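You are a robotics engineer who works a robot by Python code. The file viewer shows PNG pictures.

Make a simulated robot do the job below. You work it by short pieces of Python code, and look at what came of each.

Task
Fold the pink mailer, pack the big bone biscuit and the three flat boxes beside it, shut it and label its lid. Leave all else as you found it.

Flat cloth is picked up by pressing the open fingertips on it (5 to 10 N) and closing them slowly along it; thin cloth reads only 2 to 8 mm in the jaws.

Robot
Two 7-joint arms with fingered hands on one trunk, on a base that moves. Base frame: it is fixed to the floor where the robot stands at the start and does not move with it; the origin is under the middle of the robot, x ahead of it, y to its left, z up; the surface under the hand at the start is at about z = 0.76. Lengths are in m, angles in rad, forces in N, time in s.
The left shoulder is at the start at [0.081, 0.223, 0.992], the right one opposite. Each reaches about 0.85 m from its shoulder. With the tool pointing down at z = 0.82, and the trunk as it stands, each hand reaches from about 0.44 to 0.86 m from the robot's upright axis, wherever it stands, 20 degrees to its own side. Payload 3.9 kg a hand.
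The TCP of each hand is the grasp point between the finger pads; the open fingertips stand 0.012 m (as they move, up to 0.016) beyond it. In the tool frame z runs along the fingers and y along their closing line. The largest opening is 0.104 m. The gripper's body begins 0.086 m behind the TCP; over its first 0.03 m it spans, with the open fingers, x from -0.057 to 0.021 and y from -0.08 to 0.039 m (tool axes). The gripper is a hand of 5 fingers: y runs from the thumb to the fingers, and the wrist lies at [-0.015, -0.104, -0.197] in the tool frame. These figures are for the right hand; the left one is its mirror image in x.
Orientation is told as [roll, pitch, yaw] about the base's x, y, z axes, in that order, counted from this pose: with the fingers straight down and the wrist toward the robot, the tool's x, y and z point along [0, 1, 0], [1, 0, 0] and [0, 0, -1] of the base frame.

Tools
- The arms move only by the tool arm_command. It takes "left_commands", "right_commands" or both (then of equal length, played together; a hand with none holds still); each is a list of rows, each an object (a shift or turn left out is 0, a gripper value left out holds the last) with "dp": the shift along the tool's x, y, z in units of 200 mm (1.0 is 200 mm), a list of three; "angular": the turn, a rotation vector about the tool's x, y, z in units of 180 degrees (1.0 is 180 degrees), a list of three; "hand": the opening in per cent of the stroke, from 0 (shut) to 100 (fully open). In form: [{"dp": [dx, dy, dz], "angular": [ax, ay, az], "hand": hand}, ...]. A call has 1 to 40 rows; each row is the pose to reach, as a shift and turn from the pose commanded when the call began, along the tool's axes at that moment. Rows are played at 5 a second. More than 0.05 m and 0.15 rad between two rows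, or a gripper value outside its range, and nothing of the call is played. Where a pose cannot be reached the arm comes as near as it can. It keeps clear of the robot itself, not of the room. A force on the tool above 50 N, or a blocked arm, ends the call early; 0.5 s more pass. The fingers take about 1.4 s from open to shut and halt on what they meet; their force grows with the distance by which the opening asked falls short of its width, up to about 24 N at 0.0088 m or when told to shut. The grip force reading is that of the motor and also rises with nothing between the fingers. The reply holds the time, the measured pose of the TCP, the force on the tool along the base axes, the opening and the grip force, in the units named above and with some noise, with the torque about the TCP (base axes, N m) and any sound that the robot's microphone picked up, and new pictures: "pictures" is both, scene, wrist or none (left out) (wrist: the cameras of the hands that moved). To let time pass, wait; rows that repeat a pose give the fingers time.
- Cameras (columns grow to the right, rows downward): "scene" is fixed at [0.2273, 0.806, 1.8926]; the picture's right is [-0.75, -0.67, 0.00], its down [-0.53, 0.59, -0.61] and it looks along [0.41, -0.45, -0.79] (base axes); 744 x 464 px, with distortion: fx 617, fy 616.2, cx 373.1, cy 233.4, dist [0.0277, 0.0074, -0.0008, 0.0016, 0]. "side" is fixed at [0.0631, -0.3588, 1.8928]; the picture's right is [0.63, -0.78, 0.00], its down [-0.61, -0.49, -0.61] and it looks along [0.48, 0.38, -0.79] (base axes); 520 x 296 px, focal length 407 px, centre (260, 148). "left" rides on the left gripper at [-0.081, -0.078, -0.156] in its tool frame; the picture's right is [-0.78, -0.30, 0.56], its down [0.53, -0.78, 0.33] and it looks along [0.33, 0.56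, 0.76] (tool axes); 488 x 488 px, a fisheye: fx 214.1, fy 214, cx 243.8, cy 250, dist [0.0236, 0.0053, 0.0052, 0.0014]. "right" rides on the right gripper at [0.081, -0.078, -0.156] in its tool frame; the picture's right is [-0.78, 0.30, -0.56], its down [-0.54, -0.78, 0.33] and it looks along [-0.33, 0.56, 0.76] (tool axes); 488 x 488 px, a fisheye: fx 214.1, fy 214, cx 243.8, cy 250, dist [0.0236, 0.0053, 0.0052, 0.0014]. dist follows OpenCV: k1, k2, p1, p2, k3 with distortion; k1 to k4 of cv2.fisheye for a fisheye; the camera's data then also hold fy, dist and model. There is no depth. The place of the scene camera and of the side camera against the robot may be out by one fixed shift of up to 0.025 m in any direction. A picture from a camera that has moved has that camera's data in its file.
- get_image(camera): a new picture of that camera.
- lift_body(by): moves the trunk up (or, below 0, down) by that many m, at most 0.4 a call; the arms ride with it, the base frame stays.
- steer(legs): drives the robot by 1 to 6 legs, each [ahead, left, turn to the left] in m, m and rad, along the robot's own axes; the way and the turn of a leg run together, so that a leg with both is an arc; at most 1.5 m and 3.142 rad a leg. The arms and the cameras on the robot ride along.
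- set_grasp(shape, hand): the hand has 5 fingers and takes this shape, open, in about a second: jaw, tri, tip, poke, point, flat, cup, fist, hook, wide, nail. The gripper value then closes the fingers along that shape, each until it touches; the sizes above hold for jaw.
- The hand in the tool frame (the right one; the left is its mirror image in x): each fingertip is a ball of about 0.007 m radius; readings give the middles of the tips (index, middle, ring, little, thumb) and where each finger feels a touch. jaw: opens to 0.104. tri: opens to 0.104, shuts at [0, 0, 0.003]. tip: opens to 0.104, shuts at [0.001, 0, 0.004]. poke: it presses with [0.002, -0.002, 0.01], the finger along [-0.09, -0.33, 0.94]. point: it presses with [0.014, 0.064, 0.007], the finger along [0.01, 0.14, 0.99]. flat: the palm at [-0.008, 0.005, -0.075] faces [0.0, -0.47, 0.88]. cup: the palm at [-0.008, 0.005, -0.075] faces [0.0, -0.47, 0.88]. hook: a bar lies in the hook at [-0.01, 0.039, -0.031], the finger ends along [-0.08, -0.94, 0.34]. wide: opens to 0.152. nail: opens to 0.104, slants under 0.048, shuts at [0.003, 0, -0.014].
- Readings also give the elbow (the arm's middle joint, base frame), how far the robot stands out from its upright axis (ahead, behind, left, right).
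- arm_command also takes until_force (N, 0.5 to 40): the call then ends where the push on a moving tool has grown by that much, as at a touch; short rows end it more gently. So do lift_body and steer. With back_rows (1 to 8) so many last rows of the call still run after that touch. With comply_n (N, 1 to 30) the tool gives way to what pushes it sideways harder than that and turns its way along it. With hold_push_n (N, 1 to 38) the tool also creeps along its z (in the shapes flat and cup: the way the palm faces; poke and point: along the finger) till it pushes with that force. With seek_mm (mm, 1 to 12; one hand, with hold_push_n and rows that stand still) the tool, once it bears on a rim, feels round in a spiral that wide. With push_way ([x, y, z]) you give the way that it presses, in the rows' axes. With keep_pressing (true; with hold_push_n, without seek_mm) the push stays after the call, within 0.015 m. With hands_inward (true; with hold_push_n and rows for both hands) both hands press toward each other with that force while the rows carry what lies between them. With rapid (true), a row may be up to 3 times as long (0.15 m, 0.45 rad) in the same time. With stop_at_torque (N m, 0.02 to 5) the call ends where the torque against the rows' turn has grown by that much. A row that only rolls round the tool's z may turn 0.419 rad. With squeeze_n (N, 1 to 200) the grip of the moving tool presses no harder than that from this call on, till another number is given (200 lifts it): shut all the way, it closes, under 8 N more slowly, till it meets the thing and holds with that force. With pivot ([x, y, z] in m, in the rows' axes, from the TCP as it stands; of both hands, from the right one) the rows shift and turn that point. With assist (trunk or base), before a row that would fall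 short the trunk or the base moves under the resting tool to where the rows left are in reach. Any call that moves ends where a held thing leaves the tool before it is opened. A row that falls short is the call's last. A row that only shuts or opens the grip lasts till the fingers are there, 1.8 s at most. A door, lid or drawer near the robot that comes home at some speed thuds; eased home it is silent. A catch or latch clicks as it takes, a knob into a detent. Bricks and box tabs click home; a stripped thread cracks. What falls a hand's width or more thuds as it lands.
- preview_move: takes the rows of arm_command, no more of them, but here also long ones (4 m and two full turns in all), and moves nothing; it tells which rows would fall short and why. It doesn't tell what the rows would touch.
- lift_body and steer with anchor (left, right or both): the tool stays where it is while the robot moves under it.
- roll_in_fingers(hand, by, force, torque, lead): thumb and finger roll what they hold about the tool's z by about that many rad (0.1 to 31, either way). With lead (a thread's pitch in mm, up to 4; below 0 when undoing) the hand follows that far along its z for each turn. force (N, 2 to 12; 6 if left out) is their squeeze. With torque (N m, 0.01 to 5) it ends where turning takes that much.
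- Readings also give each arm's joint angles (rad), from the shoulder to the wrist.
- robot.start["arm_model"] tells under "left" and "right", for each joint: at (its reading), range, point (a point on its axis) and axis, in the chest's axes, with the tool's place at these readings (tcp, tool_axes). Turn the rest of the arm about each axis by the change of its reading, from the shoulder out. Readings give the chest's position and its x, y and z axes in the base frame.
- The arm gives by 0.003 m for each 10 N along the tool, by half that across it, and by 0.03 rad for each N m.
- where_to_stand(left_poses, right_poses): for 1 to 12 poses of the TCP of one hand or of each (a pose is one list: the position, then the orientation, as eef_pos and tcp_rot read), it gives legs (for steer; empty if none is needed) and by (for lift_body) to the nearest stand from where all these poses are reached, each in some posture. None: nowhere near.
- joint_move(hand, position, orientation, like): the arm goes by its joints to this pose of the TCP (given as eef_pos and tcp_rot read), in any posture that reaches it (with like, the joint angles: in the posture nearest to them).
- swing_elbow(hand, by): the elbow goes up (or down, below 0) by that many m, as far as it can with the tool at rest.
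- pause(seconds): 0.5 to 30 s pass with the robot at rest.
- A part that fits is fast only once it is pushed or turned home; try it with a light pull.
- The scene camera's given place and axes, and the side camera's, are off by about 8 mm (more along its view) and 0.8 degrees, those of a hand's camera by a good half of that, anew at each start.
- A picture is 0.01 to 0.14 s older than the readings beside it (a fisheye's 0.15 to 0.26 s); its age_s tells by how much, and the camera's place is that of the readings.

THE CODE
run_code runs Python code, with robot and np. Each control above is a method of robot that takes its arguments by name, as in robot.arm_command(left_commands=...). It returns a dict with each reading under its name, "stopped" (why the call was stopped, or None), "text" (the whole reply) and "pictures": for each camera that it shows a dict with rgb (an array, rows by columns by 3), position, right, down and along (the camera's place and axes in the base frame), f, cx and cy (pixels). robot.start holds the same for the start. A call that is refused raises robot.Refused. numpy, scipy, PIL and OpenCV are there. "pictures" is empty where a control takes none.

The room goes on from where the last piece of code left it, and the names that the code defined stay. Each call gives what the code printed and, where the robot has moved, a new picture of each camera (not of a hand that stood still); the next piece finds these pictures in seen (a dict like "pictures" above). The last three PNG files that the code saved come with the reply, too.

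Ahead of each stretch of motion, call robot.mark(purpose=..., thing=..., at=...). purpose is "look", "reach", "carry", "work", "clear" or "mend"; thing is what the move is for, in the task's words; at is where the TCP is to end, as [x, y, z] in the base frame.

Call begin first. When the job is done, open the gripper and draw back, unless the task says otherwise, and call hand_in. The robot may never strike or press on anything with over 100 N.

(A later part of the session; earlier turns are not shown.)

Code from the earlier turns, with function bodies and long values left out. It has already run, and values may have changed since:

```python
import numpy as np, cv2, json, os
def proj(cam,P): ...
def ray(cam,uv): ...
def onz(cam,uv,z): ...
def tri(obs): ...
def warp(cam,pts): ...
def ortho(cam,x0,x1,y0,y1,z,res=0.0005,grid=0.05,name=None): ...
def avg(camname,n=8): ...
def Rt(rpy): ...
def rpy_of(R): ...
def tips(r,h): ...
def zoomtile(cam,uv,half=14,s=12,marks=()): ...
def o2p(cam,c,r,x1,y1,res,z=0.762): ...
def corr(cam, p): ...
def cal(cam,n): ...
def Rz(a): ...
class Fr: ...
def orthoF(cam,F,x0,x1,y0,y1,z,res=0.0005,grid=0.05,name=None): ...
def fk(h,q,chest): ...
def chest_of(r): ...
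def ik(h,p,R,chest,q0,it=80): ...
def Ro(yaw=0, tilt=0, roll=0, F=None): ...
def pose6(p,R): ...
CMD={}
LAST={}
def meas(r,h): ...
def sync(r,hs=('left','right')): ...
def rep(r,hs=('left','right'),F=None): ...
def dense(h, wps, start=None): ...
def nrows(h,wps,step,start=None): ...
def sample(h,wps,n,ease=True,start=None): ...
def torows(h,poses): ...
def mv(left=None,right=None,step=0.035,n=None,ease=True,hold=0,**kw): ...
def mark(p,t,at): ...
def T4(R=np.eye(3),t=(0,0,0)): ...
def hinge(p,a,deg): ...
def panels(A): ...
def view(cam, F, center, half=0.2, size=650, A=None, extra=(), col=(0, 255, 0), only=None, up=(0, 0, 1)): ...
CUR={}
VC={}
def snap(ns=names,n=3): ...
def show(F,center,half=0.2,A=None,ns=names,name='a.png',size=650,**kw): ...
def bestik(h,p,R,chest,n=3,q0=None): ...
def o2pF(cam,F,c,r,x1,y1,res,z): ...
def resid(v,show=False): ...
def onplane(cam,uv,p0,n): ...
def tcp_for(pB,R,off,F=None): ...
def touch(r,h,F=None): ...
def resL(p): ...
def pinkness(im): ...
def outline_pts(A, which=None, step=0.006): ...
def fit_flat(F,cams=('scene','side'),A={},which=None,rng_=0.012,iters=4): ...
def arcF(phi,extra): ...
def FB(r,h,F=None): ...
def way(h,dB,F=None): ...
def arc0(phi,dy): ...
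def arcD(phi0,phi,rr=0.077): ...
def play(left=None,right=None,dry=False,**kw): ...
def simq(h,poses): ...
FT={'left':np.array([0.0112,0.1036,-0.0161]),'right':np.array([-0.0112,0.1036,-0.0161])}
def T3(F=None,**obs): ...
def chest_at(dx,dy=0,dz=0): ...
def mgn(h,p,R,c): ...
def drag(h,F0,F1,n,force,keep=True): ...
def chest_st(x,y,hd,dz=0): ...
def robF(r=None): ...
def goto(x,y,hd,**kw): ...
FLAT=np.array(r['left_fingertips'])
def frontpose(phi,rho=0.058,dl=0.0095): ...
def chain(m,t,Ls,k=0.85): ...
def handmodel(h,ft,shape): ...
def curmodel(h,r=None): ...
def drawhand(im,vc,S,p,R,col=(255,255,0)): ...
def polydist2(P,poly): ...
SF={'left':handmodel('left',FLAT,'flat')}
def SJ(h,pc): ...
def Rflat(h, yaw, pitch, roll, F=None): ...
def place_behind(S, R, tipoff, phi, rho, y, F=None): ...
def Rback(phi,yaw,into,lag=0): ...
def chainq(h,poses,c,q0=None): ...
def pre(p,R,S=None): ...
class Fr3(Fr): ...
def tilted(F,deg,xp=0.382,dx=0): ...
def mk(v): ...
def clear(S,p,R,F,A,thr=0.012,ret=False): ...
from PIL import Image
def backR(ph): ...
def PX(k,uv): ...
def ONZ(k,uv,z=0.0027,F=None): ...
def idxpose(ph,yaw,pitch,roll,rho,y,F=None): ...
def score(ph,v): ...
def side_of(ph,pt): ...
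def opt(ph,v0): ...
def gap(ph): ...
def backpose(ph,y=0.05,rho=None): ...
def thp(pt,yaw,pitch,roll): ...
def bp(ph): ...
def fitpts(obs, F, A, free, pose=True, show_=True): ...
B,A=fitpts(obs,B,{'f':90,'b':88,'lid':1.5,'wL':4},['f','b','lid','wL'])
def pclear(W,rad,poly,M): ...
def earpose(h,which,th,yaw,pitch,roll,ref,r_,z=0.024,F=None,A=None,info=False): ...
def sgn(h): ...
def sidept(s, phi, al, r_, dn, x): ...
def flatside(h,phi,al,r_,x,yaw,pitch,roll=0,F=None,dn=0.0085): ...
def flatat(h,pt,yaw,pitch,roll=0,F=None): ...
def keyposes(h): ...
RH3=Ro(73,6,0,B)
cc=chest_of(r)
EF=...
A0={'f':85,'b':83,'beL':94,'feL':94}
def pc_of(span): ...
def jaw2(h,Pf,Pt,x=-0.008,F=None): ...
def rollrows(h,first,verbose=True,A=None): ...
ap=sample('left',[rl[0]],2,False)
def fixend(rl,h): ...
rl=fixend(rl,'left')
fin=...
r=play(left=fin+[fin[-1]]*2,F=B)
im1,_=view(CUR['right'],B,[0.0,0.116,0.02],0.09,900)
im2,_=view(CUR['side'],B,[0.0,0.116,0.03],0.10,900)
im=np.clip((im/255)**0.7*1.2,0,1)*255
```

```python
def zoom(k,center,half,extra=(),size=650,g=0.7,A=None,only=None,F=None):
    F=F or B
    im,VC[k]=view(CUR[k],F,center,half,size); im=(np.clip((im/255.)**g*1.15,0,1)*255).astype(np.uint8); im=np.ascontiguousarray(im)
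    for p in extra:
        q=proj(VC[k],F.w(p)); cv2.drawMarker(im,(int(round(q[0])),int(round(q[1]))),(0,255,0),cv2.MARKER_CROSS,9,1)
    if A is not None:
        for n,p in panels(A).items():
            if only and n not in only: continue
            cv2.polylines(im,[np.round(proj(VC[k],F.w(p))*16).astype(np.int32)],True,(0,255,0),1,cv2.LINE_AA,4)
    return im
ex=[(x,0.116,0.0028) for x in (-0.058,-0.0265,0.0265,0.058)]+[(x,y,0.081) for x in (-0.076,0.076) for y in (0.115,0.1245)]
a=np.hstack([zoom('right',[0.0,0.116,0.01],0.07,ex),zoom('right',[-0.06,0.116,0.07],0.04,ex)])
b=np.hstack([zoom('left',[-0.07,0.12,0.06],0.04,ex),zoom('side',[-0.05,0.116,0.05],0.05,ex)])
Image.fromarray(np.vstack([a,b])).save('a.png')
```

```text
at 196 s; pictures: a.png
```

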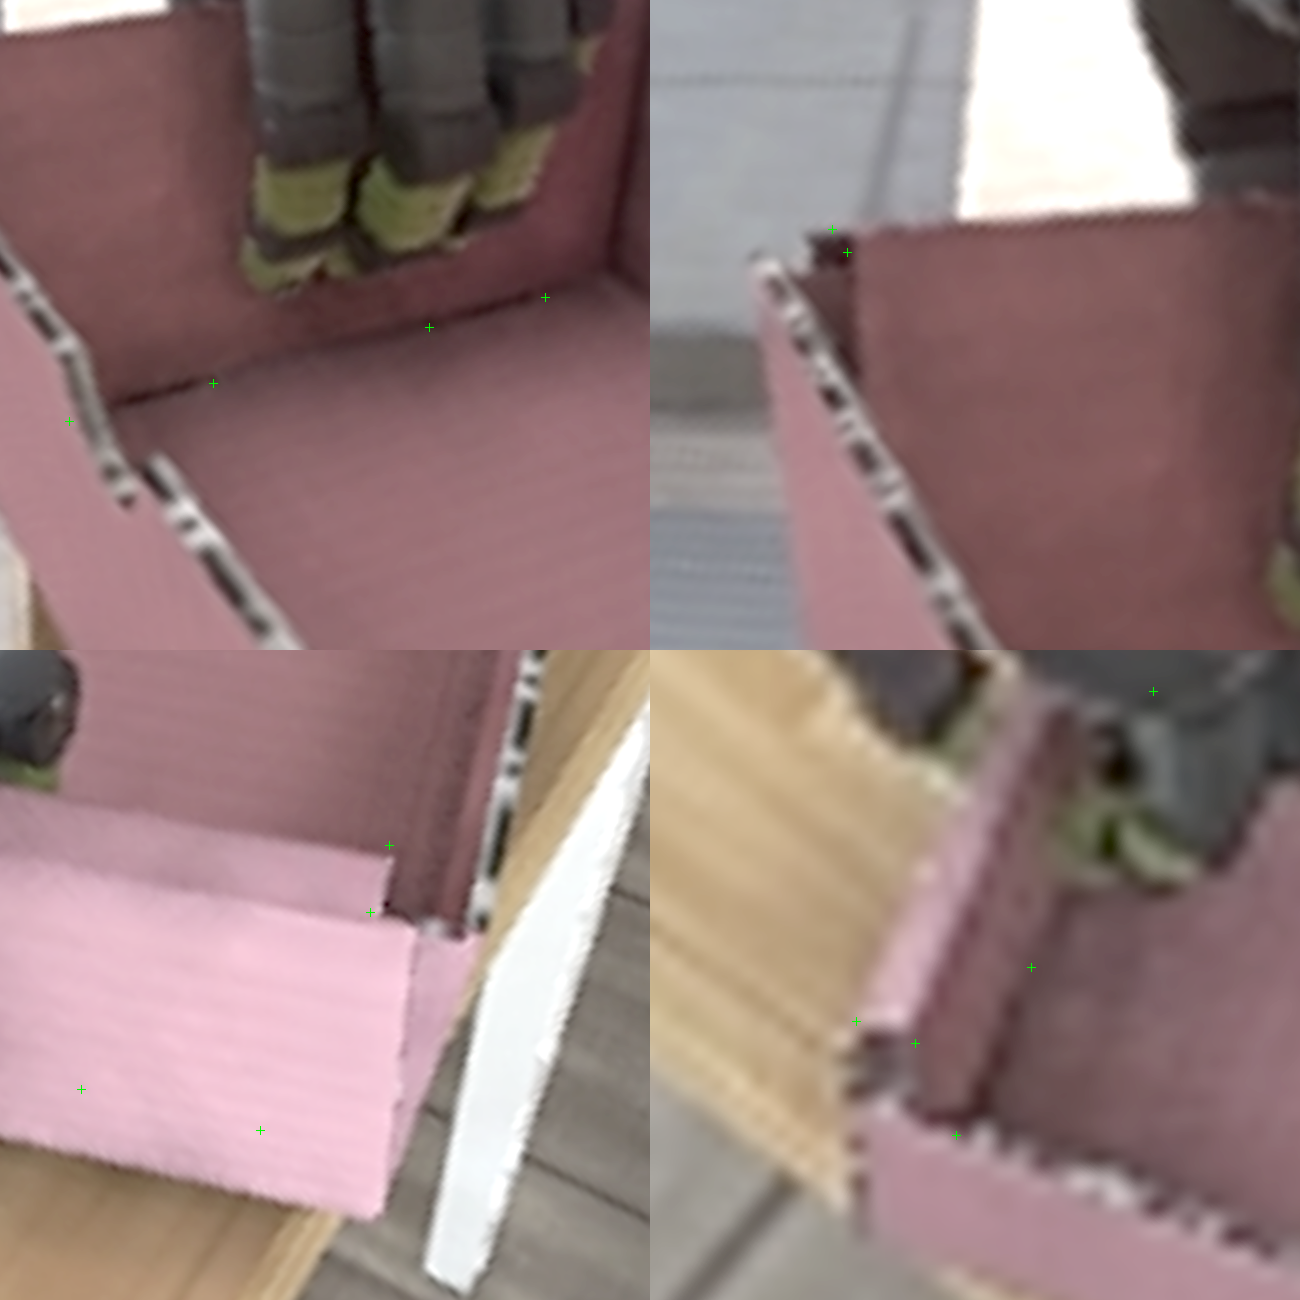

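```python
mark('work','pink mailer left inner wall (try that it holds)',B.w([-0.008,0.1205,0.029]))
CMD['left']=(B.w([-0.008,0.1205,0.029]),Ro(-90,0,0,B))
r=play(left=[(CMD['left'][0],CMD['left'][1],26)]*2,F=B); print(FB(r,'left'),touch(r,'left'),B.l(tips(r,'left')).round(3))
snap()
a=np.hstack([zoom('right',[0.0,0.116,0.03],0.09,ex),zoom('scene',[-0.0,0.116,0.05],0.12,ex)])
b=np.hstack([zoom('left',[-0.05,0.12,0.06],0.07,ex),zoom('side',[-0.03,0.116,0.05],0.08,ex)])
Image.fromarray(np.vstack([a,b])).save('a.png')
```

```text
t 198.4 stopped: None
  left w [ 0.4938 -0.0684  0.7945] ('B', array([-0.0075,  0.1233,  0.0345])) rpy [  0.1   0.1 -78.3] F [0.5, -0.4, -0.2] M [-0.01, -0.01, 0.02] gap 0.0261 gf 0.0 q [1.309, 0.604, -0.789, 1.609, 1.59, -1.553, -0.733]
  right w [ 0.5172 -0.2421  0.7723] ('B', array([-0.019 , -0.0516,  0.0123])) rpy [-0.2 -7.  84.6] F [-2.2, -1.6, 23.4] M [0.06, 0.12, 0.0] gap 0.0 gf 24.0 q [1.45, 0.721, -1.197, 1.82, 1.531, -1.009, -0.29]
   left_mean force : [-0.48, 0.4, 0.63]
   right_mean force : [-2.3, -0.59, 23.6]
   right_still pressing with : 24
   left joints allow a turn about the tool's z of : [2.269, -3.491]
[-0.39  0.49  0.63] None [[-0.013  0.104  0.031]
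 [ 0.004  0.104  0.03 ]
 [ 0.02   0.103  0.035]
 [ 0.035  0.101  0.046]
 [-0.007  0.144  0.032]]
at 198 s; pictures: scene, left, side, a.png
```

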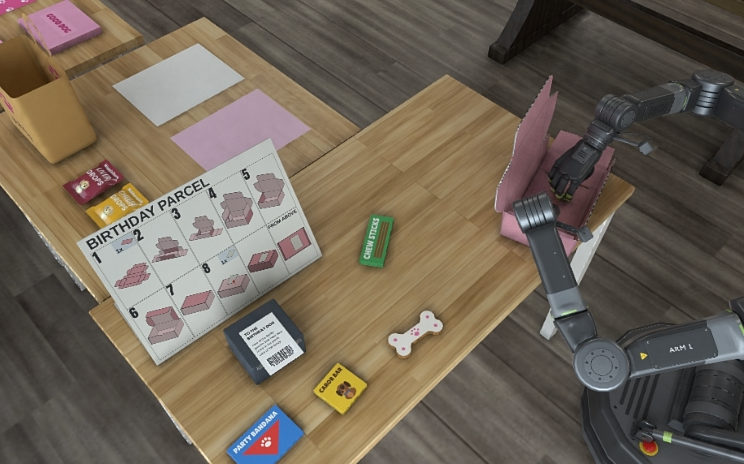

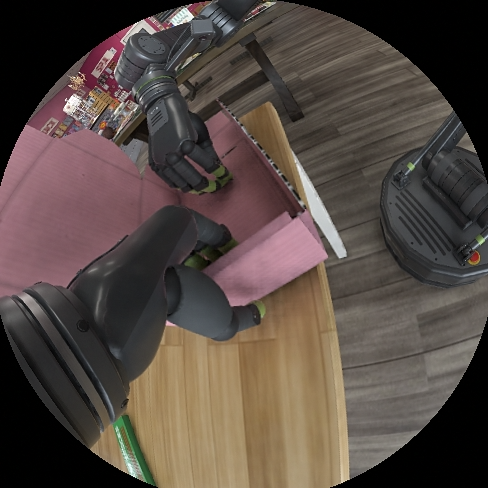

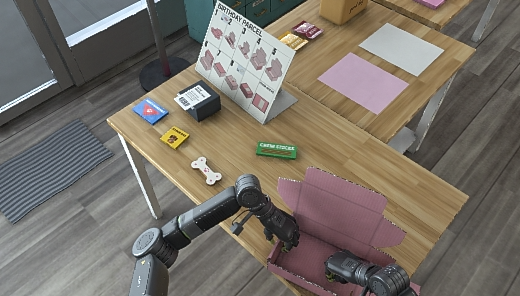

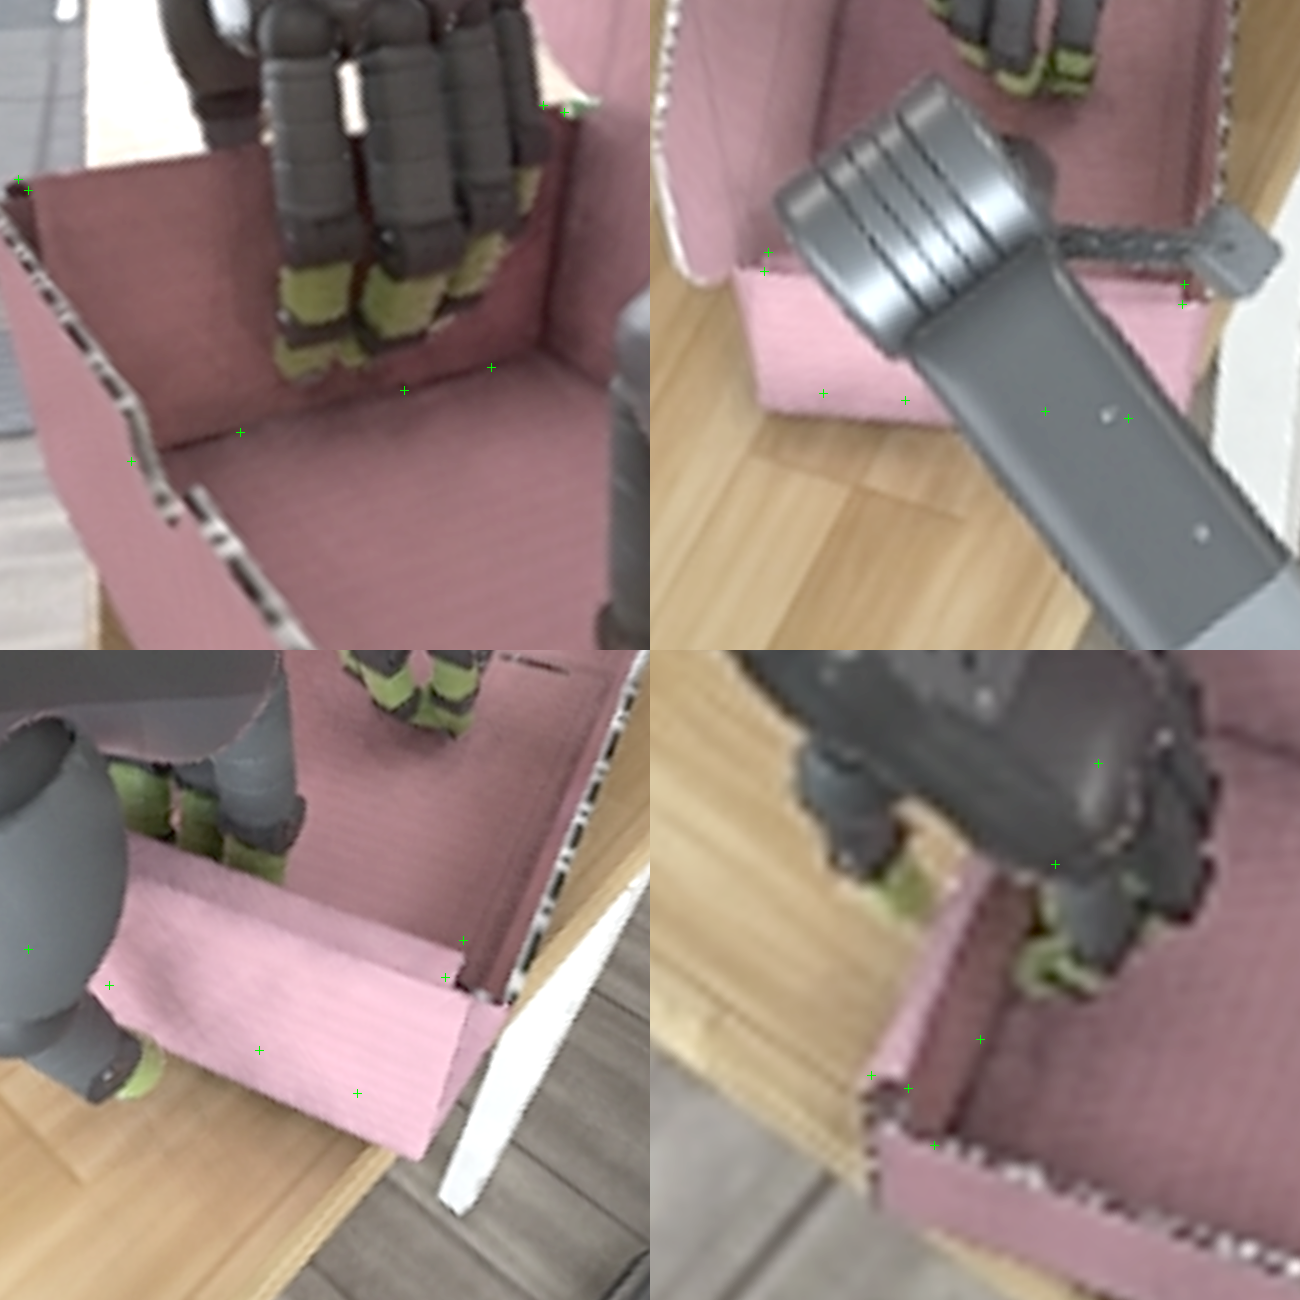

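```python
r=LAST['r']; sync(r,('left',)); pm,Rm=meas(r,'right'); Fm=np.array(r['right_contact_force']); CMD['right']=(pm-Fm*0.0003,RH3)
A0={'f':84,'b':83,'beL':90,'feL':90,'oL':90,'iL':180}
RHL=Ro(-75,0,0,B); pHL=B.w([-0.016,0.042,0.0147])
pl,Rl=CMD['left']
ll=sample('left',[(pl+[0,0,0.07],Rl,26),(B.w([-0.012,0.085,0.108]),Ro(-84,0,0,B),0),(B.w([-0.015,0.05,0.085]),Ro(-78,0,0,B),0),(pHL+[0,0,0.011],RHL,0)],14)
pe,Re=earpose('right','b',-16,-90,35,0,0,0.062)
pS=pe+[0,0,0.047]
rr=sample('right',[(pm+[0,0,0.022],RH3),(B.w([-0.012,-0.20,0.045]),Ro(84,5,0,B)),(B.w([0.02,-0.262,0.045]),Ro(88,4,0,B)),(pS,Re)],14)
Sh=curmodel('right')
for a,b in zip(ll,rr): print(B.l(a[0]).round(3),a[2],clear(SJ('left',26 if a[0][2]>0.79 and B.l(a[0])[1]>0.1 else 10),a[0],a[1],B,A0,0.012),'|',B.l(b[0]).round(3),clear(Sh,b[0],b[1],B,A0,0.015))
print(clear(SF['right'],pS,Re,B,A0,0.03),'|',clear(SJ('right',100),pS,Re,B,A0,0.03),'|',clear(SF['right'],pe,Re,B,A0,0.03),mgn('right',pe,Re,cc))
play(left=ll,right=rr,dry=True);
```

```text
[-0.007  0.123  0.05 ] 26 feL:idx+8 beL:lit+8 oL:lit+11 iL:lit+5 | [-0.019 -0.051  0.025] base:idx+12 table:idx+15
[-0.007  0.123  0.072] 26 feL:idx+8 beL:ring+9 oL:mid+11 iL:mid+5 | [-0.019 -0.055  0.037] 
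[-0.007  0.123  0.089] 26 iL:mid+6 | [-0.019 -0.073  0.04 ] 
[-0.007  0.123  0.101] 26  | [-0.019 -0.103  0.042] 
[-0.008  0.122  0.105] 0  | [-0.018 -0.138  0.044] 
[-0.01   0.106  0.107] 0  | [-0.016 -0.173  0.045] 
[-0.012  0.086  0.108] 0  | [-0.012 -0.202  0.045] 
[-0.013  0.07   0.103] 0  | [-0.003 -0.232  0.045] 
[-0.015  0.055  0.093] 0  | [ 0.011 -0.257  0.045] 
[-0.015  0.049  0.081] 0  | [ 0.031 -0.264  0.045] 
[-0.016  0.045  0.067] 0  | [ 0.055 -0.268  0.044] 
[-0.016  0.043  0.05 ] 0  | [ 0.082 -0.271  0.043] 
[-0.016  0.042  0.035] 0  | [ 0.109 -0.271  0.042] 
[-0.016  0.042  0.026] 0 base:mid+11 | [ 0.124 -0.27   0.042] 
beR:idx+16 | beR:idx+29 | beR:thumb+13 table:mid+12 0.38/0.94
PREVIEW 14 rows: every row is in reach
left fingertips at the last pose, as now bent (base frame): [[0.505, -0.174, 0.777], [0.52, -0.166, 0.777], [0.535, -0.16, 0.781], [0.55, -0.155, 0.793], [0.492, -0.134, 0.778]]
right fingertips at the last pose, as now bent (base frame): [[0.694, -0.432, 0.792], [0.71, -0.423, 0.793], [0.726, -0.421, 0.796], [0.741, -0.417, 0.809], [0.703, -0.427, 0.796]]
at 198 s; pictures: scene, side
```

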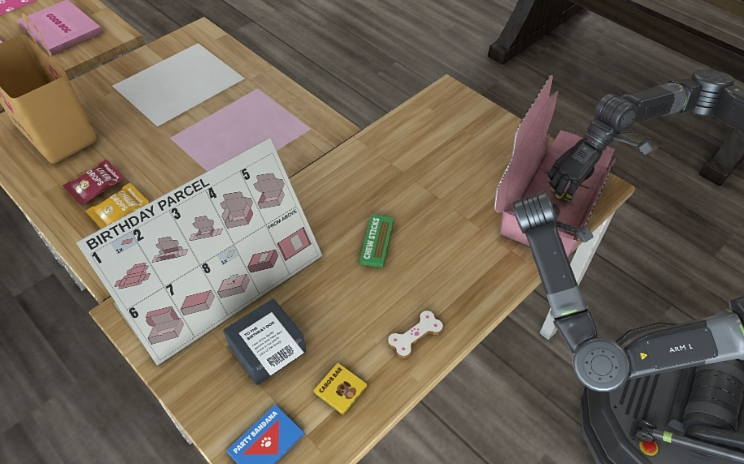

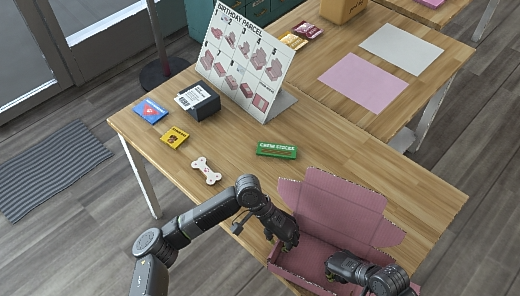

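```python
CMD['right']=(pm-np.array([0,0,0.012]),RH3)
mark('reach','pink mailer right back ear',pS)
r=play(left=ll,right=rr,F=B)
sync(r)
mark('work','pink mailer base (hold it down)',pHL)
r=play(left=[CMD['left']]*6,hold_push_n=24,keep_pressing=True,F=B,quiet=True); print(B.l(meas(r,'left')[0]).round(4),r['left_contact_force'])
mark('reach','pink mailer right back ear',pe)
r=robot.set_grasp(shape='flat',hand='right'); LAST['r']=r; rep(r,F=B)
snap()
show(B,[0.02,-0.1,0.05],{'scene':0.22,'side':0.22,'left':0.15,'right':0.15},A=A0)
```

```text
t 202.5 stopped: None
  left w [ 0.5008 -0.1525  0.7803] ('B', array([-0.0173,  0.0394,  0.0203])) rpy [  0.    0.1 -64.2] F [0.8, -0.6, 0.1] M [0.0, 0.03, -0.01] gap 0.0 gf 23.6 q [1.29, 0.489, -0.878, 1.754, 1.333, -1.412, -0.293]
  right w [ 0.7009 -0.4293  0.7992] ('B', array([ 0.1239, -0.2716,  0.0392])) rpy [  0.1  -2.7 101.2] F [0.9, -0.4, -0.2] M [-0.02, 0.03, -0.02] gap 0.0 gf 23.6 q [1.682, 0.532, -1.077, 0.607, 1.848, -1.658, -1.47]
   left joints allow a turn about the tool's z of : [2.618, -3.142]
   right joints allow a turn about the tool's z of : [3.665, 0.0]
[-0.0158  0.0368  0.0142] [-3.0, -0.1, 25.5]
t 204.8 stopped: None
  left w [ 0.5029 -0.1548  0.7742] ('B', array([-0.0157,  0.0368,  0.0142])) rpy [  0.1  -0.8 -64.1] F [-2.7, 0.3, 23.7] M [-0.16, 0.12, -0.02] gap 0.0 gf 23.8 q [1.271, 0.487, -0.878, 1.742, 1.328, -1.386, -0.314]
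  right w [ 0.6986 -0.4297  0.799 ] ('B', array([ 0.1215, -0.2715,  0.039 ])) rpy [  0.2  -2.8 101.4] F [-0.6, -0.6, -0.4] M [-0.01, -0.02, 0.0] gap 0.0958 gf 0.0 q [1.684, 0.52, -1.079, 0.585, 1.845, -1.66, -1.48]
   left_still pressing with : 24
at 205 s; pictures: scene, right, left, side, a.png
```

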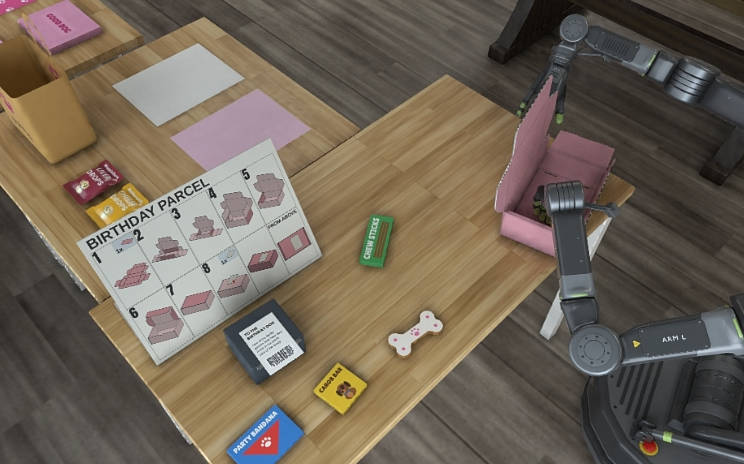

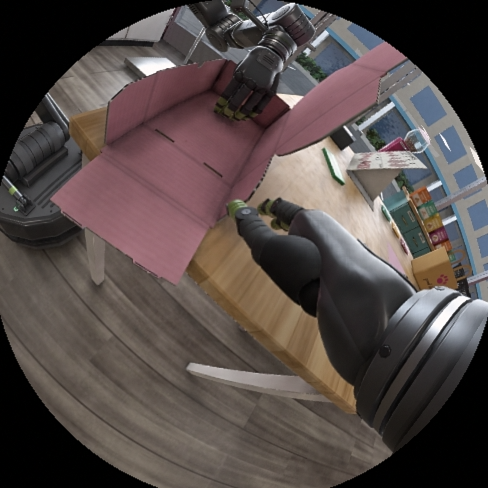

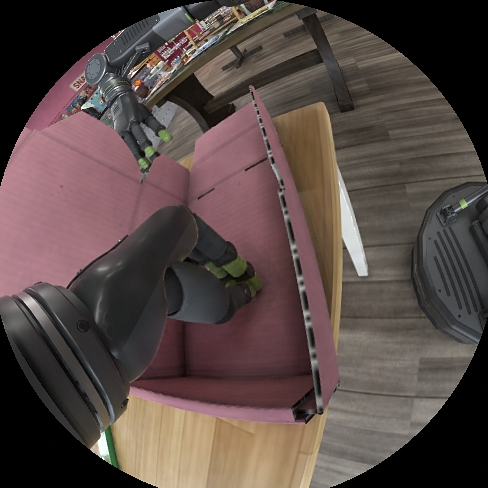

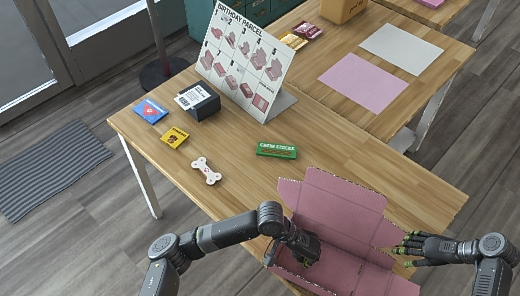

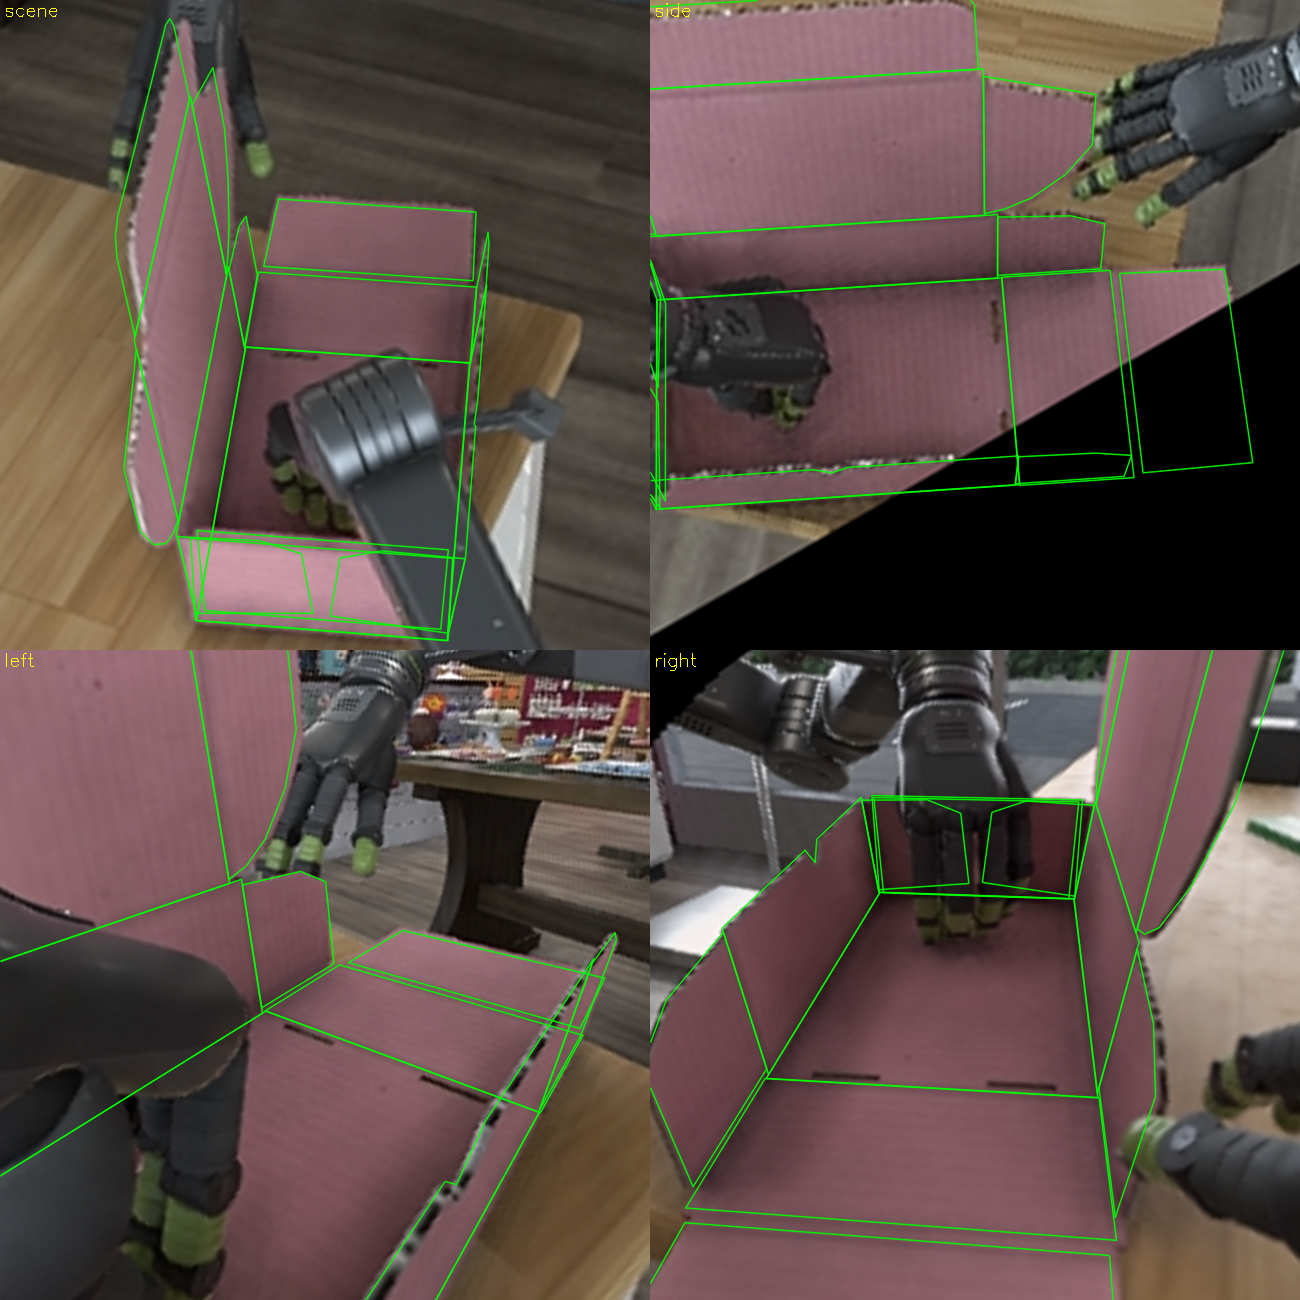

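```python
sync(LAST['r'],('right',)); cc=chest_of(LAST['r'])
EB=[(-16,-90,0,0.062),(-2,-90,0,0.062),(15,-90,0,0.061),(30,-89,0,0.061),(45,-86,0,0.062),(60,-82,0,0.063),(75,-78,0,0.068),(90,-74,1,0.052),(105,-70,1,0.054),(120,-66,1,0.055),(130,-63,1,0.056),(138,-61,1,0.056)]
Ae=dict(A0,b=87,f=88)
rowsB=[earpose('right','b',t,y,33,0,ref,rr_,z=0.025 if ref==0 else 0.021,A=Ae) for t,y,ref,rr_ in EB]
rowsF=[earpose('right','f',t,y,33,0,ref,rr_,z=0.023 if ref==2 else 0.021,A=dict(Ae,f=84 if t<10 else 88)) for t,y,ref,rr_ in EF]
apB=sample('right',[rowsB[0]],3,False)
via=[flatat('right',[0.018,0.135,0.022],-68,33),flatat('right',[0.0,0.195,0.026],-76,33),flatat('right',[-0.04,0.224,0.028],-78,33),flatat('right',[-0.108,0.22,0.028],-78,33),flatat('right',[-0.132,0.196,0.024],-77,33),rowsF[0]]
tr=sample('right',via,13,start=rowsB[-1])
for w in apB+tr[3:]: print(B.l(w[0]+w[1]@FT['right']).round(3),clear(SF['right'],w[0],w[1],B,dict(A0,beR=0 if any(w is a for a in apB) else 95),0.012))
play(right=apB+rowsB[1:]+tr+rowsF[1:],dry=True);
```

```text
[ 0.133 -0.167  0.049] 
[ 0.133 -0.166  0.035] 
[ 0.133 -0.166  0.021] 
[ 0.009 -0.169  0.024] 
[ 0.001 -0.192  0.026] 
[-0.015 -0.213  0.027] 
[-0.041 -0.224  0.028] 
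[-0.066 -0.225  0.028] 
[-0.094 -0.222  0.028] 
[-0.118 -0.215  0.027] 
[-0.133 -0.194  0.024] 
[-0.138 -0.173  0.021] 
[-0.138 -0.16   0.02 ] 
PREVIEW 38 rows: every row is in reach
right fingertips at the last pose, as now bent (base frame): [[0.503, -0.301, 0.781], [0.512, -0.277, 0.778], [0.536, -0.273, 0.779], [0.57, -0.276, 0.789], [0.501, -0.352, 0.803]]
at 205 s; pictures: scene, side
```

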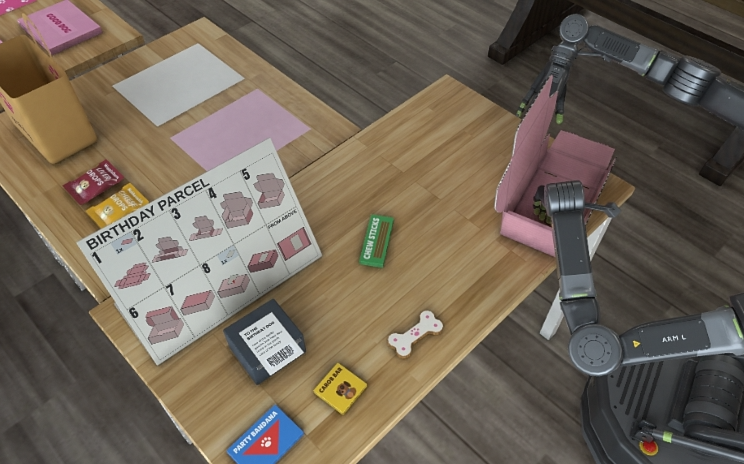

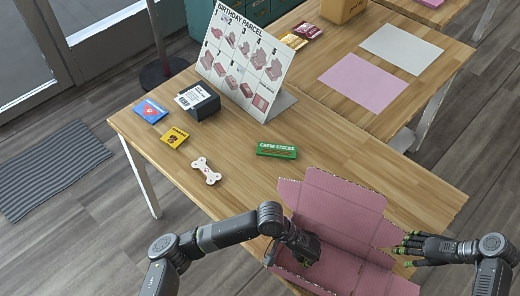

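```python
mark('work','pink mailer right back ear',rowsB[-1][0])
r=play(right=apB+rowsB[1:],F=B,quiet=True); print(r['stopped'],FB(r,'right'),touch(r,'right'))
snap()
show(B,[0.03,-0.12,0.04],{'scene':0.2,'side':0.2,'left':0.15,'right':0.15},A=dict(A0,beR=138),name='b.png')
if not r['stopped'] and np.linalg.norm(r['right_contact_force'])<4:
    mark('reach','pink mailer right front ear',rowsF[0][0])
    r=play(right=tr,F=B,quiet=True); print(r['stopped'],FB(r,'right'),touch(r,'right'),B.l(tips(r,'right')).round(3))
    snap()
    show(B,[-0.03,-0.12,0.04],{'scene':0.2,'side':0.2,'left':0.15,'right':0.15},A=dict(A0,beR=94))
print([B.l(w[0]+w[1]@FT['right']).round(3).tolist() for w in rowsF])
```

```text
None [-0.71 -0.47 -0.3 ] [None, [0.0427, -0.0778, 0.0216], None, None, None]
None [-0.86 -0.23 -0.2 ] None [[-0.16  -0.167  0.022]
 [-0.135 -0.159  0.02 ]
 [-0.118 -0.173  0.025]
 [-0.1   -0.201  0.036]
 [-0.198 -0.199  0.043]]
[[-0.138, -0.16, 0.02], [-0.11, -0.168, 0.02], [-0.093, -0.17, 0.02], [-0.076, -0.168, 0.02], [-0.059, -0.165, 0.02], [-0.035, -0.157, 0.021], [-0.026, -0.144, 0.021], [-0.021, -0.129, 0.021], [-0.02, -0.113, 0.021], [-0.024, -0.098, 0.021], [-0.029, -0.089, 0.021], [-0.033, -0.083, 0.021]]
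at 212 s; pictures: scene, right, side, b.png, a.png
```

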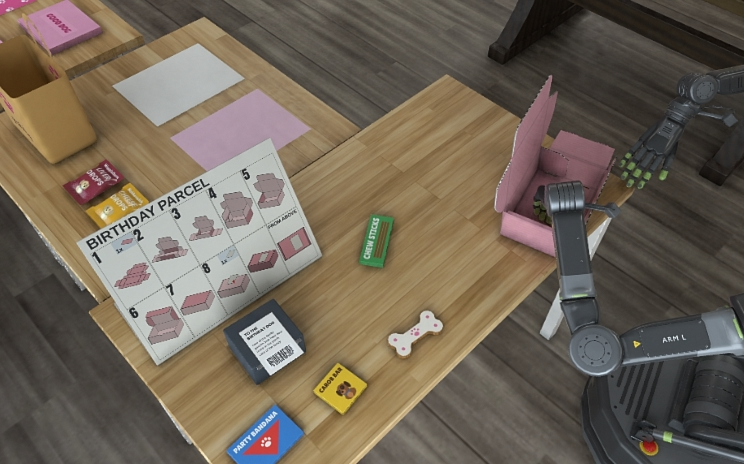

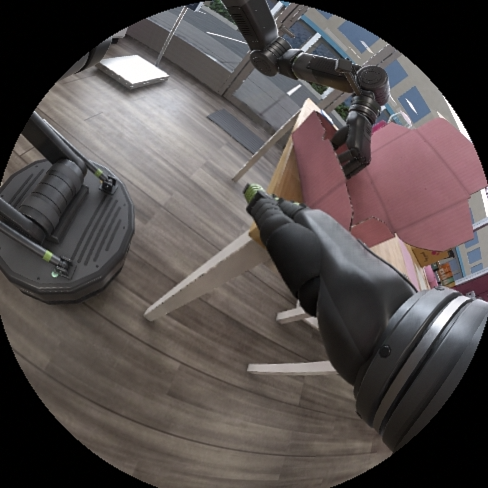

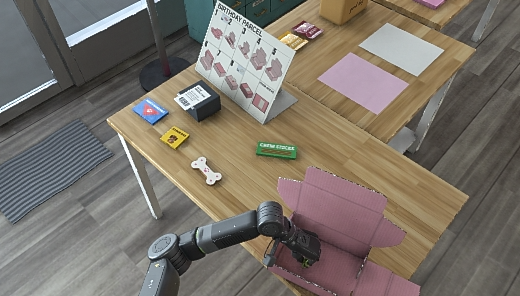

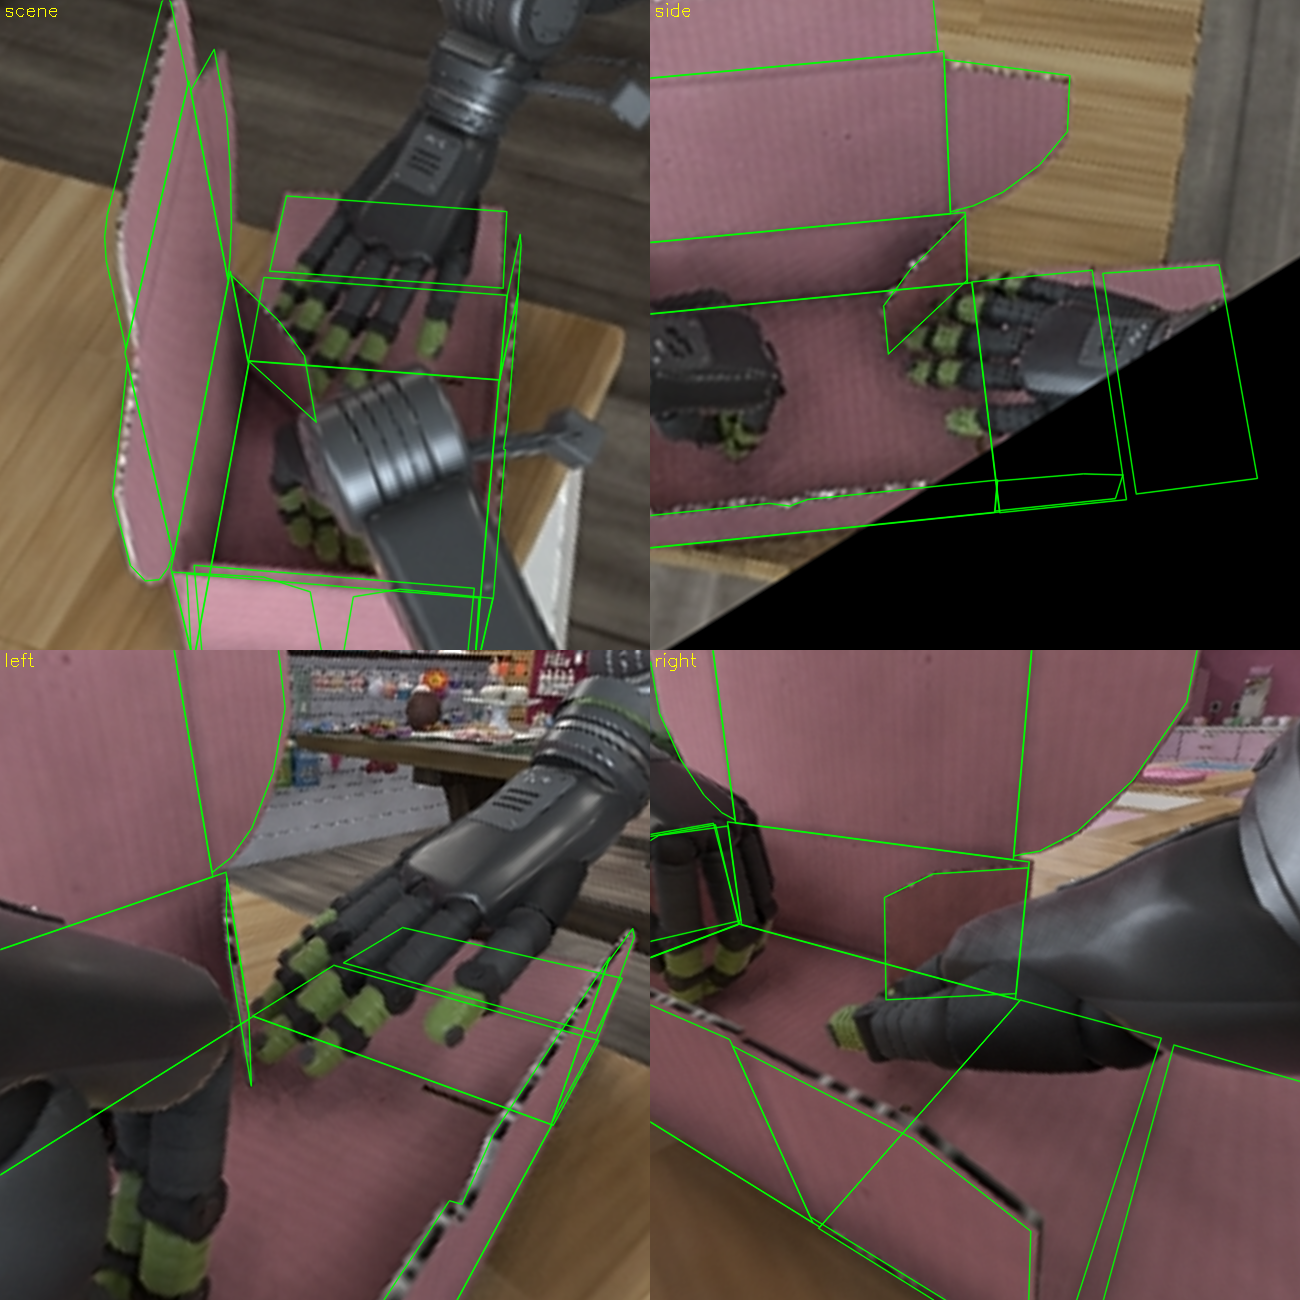

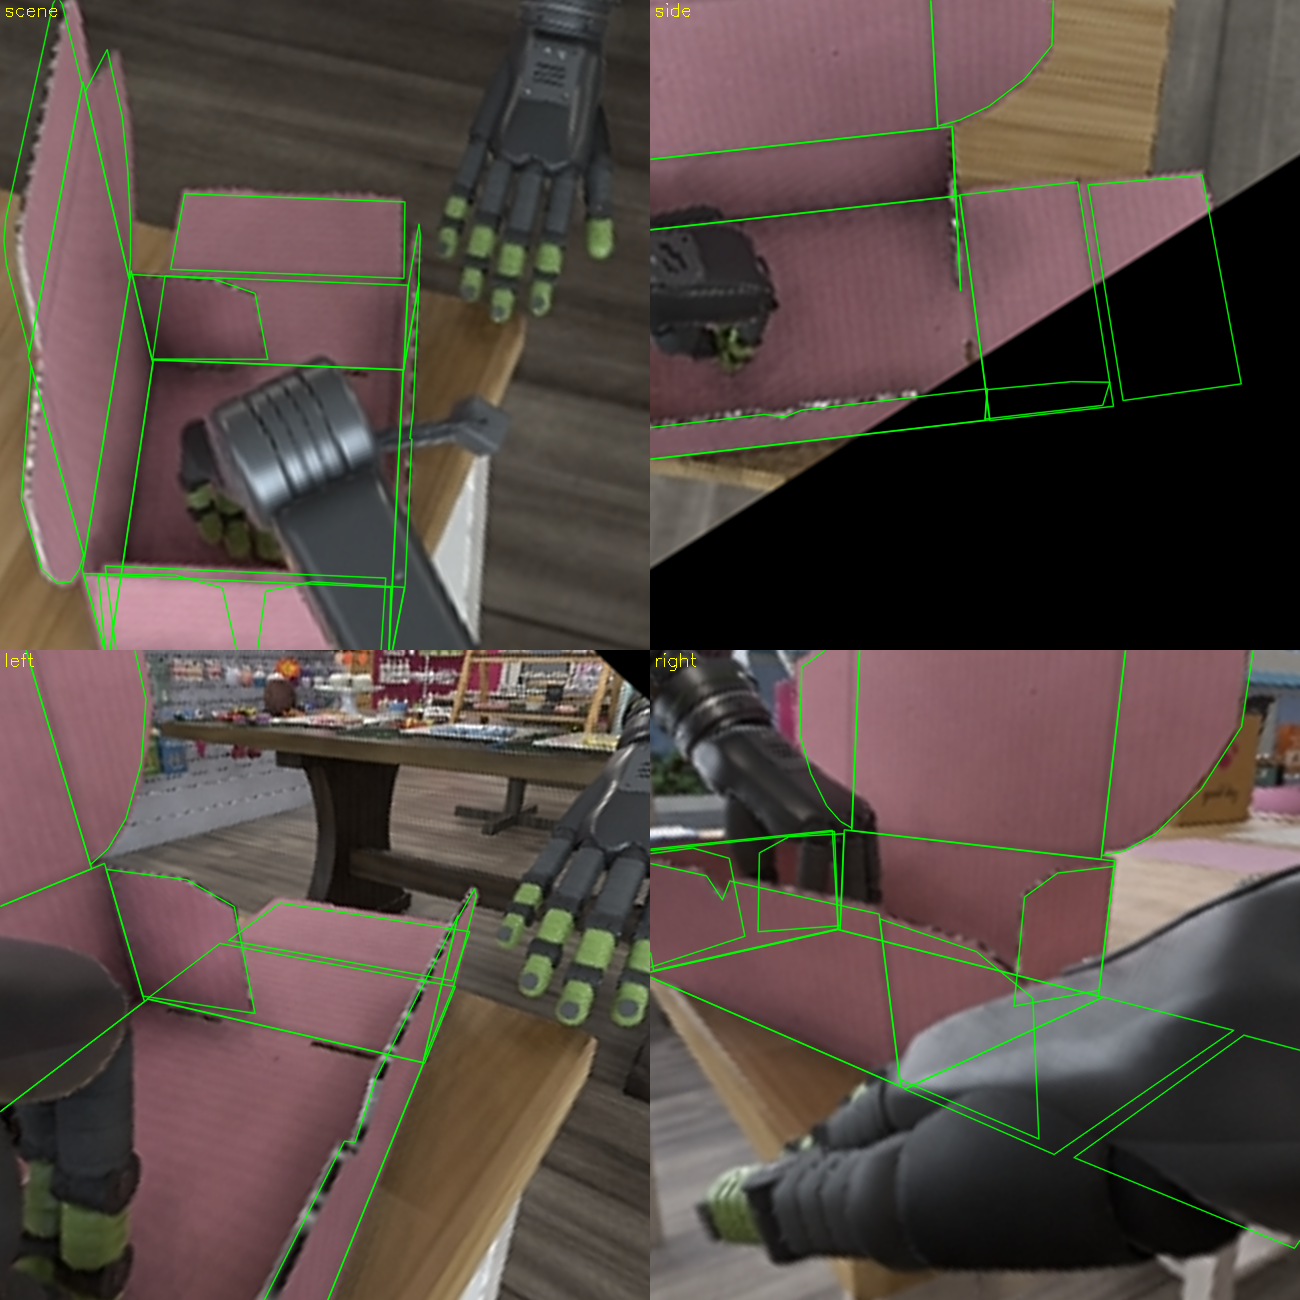

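```python
mark('work','pink mailer right front ear',rowsF[-1][0])
r=play(right=rowsF[1:],F=B,quiet=True); print(r['stopped'],FB(r,'right'),touch(r,'right'))
snap()
show(B,[-0.02,-0.12,0.04],{'scene':0.2,'side':0.2,'left':0.15,'right':0.15},A=dict(A0,beR=120,feR=138))
A0=dict(A0,beR=94,feR=94)
pU=flatat('right',[-0.02,0.243,-0.021],-84,10)
via=[flatat('right',[-0.022,0.145,0.026],-107,32),flatat('right',[-0.022,0.25,0.034],-92,20),flatat('right',[-0.022,0.305,0.02],-87,14),flatat('right',[-0.022,0.312,-0.008],-85,11),flatat('right',[-0.021,0.29,-0.023],-84,10),pU]
tr=sample('right',via,16)
for w in tr: print(B.l(w[0]+w[1]@FT['right']).round(3),clear(SF['right'],w[0],w[1],B,A0,0.012))
print((pU[0]+(FLAT*[-1,1,1])@pU[1].T).round(3), 'edge y at x=0.55:',-0.3963-0.0803*(0.55-0.411))
play(right=tr,dry=True);
```

```text
None [ 0.8 -2.1 -0.5] [None, [-0.0408, -0.0768, 0.019], None, [0.0209, -0.0835, 0.0342], None]
[-0.03  -0.095  0.023] feR:idx-8 beR:lit-8
[-0.026 -0.116  0.025] feR:mid-8 beR:ring+1
[-0.023 -0.136  0.026] feR:mid+12
[-0.021 -0.158  0.028] 
[-0.021 -0.18   0.032] 
[-0.022 -0.203  0.033] 
[-0.023 -0.227  0.034] 
[-0.022 -0.25   0.034] 
[-0.023 -0.276  0.031] 
[-0.023 -0.3    0.024] 
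[-0.022 -0.308  0.01 ] 
[-0.022 -0.312 -0.009] 
[-0.021 -0.294 -0.023] 
[-0.021 -0.273 -0.023] 
[-0.02  -0.254 -0.022] iR:mid+9
[-0.02  -0.243 -0.021] iR:mid+5
[[ 0.532 -0.442  0.739]
 [ 0.554 -0.43   0.739]
 [ 0.577 -0.436  0.739]
 [ 0.602 -0.459  0.739]
 [ 0.507 -0.491  0.74 ]] edge y at x=0.55: -0.4074617
PREVIEW 16 rows: every row is in reach
right fingertips at the last pose, as now bent (base frame): [[0.532, -0.443, 0.737], [0.553, -0.431, 0.737], [0.576, -0.438, 0.737], [0.6, -0.46, 0.738], [0.506, -0.492, 0.739]]
at 215 s; pictures: scene, right, side, a.png
```

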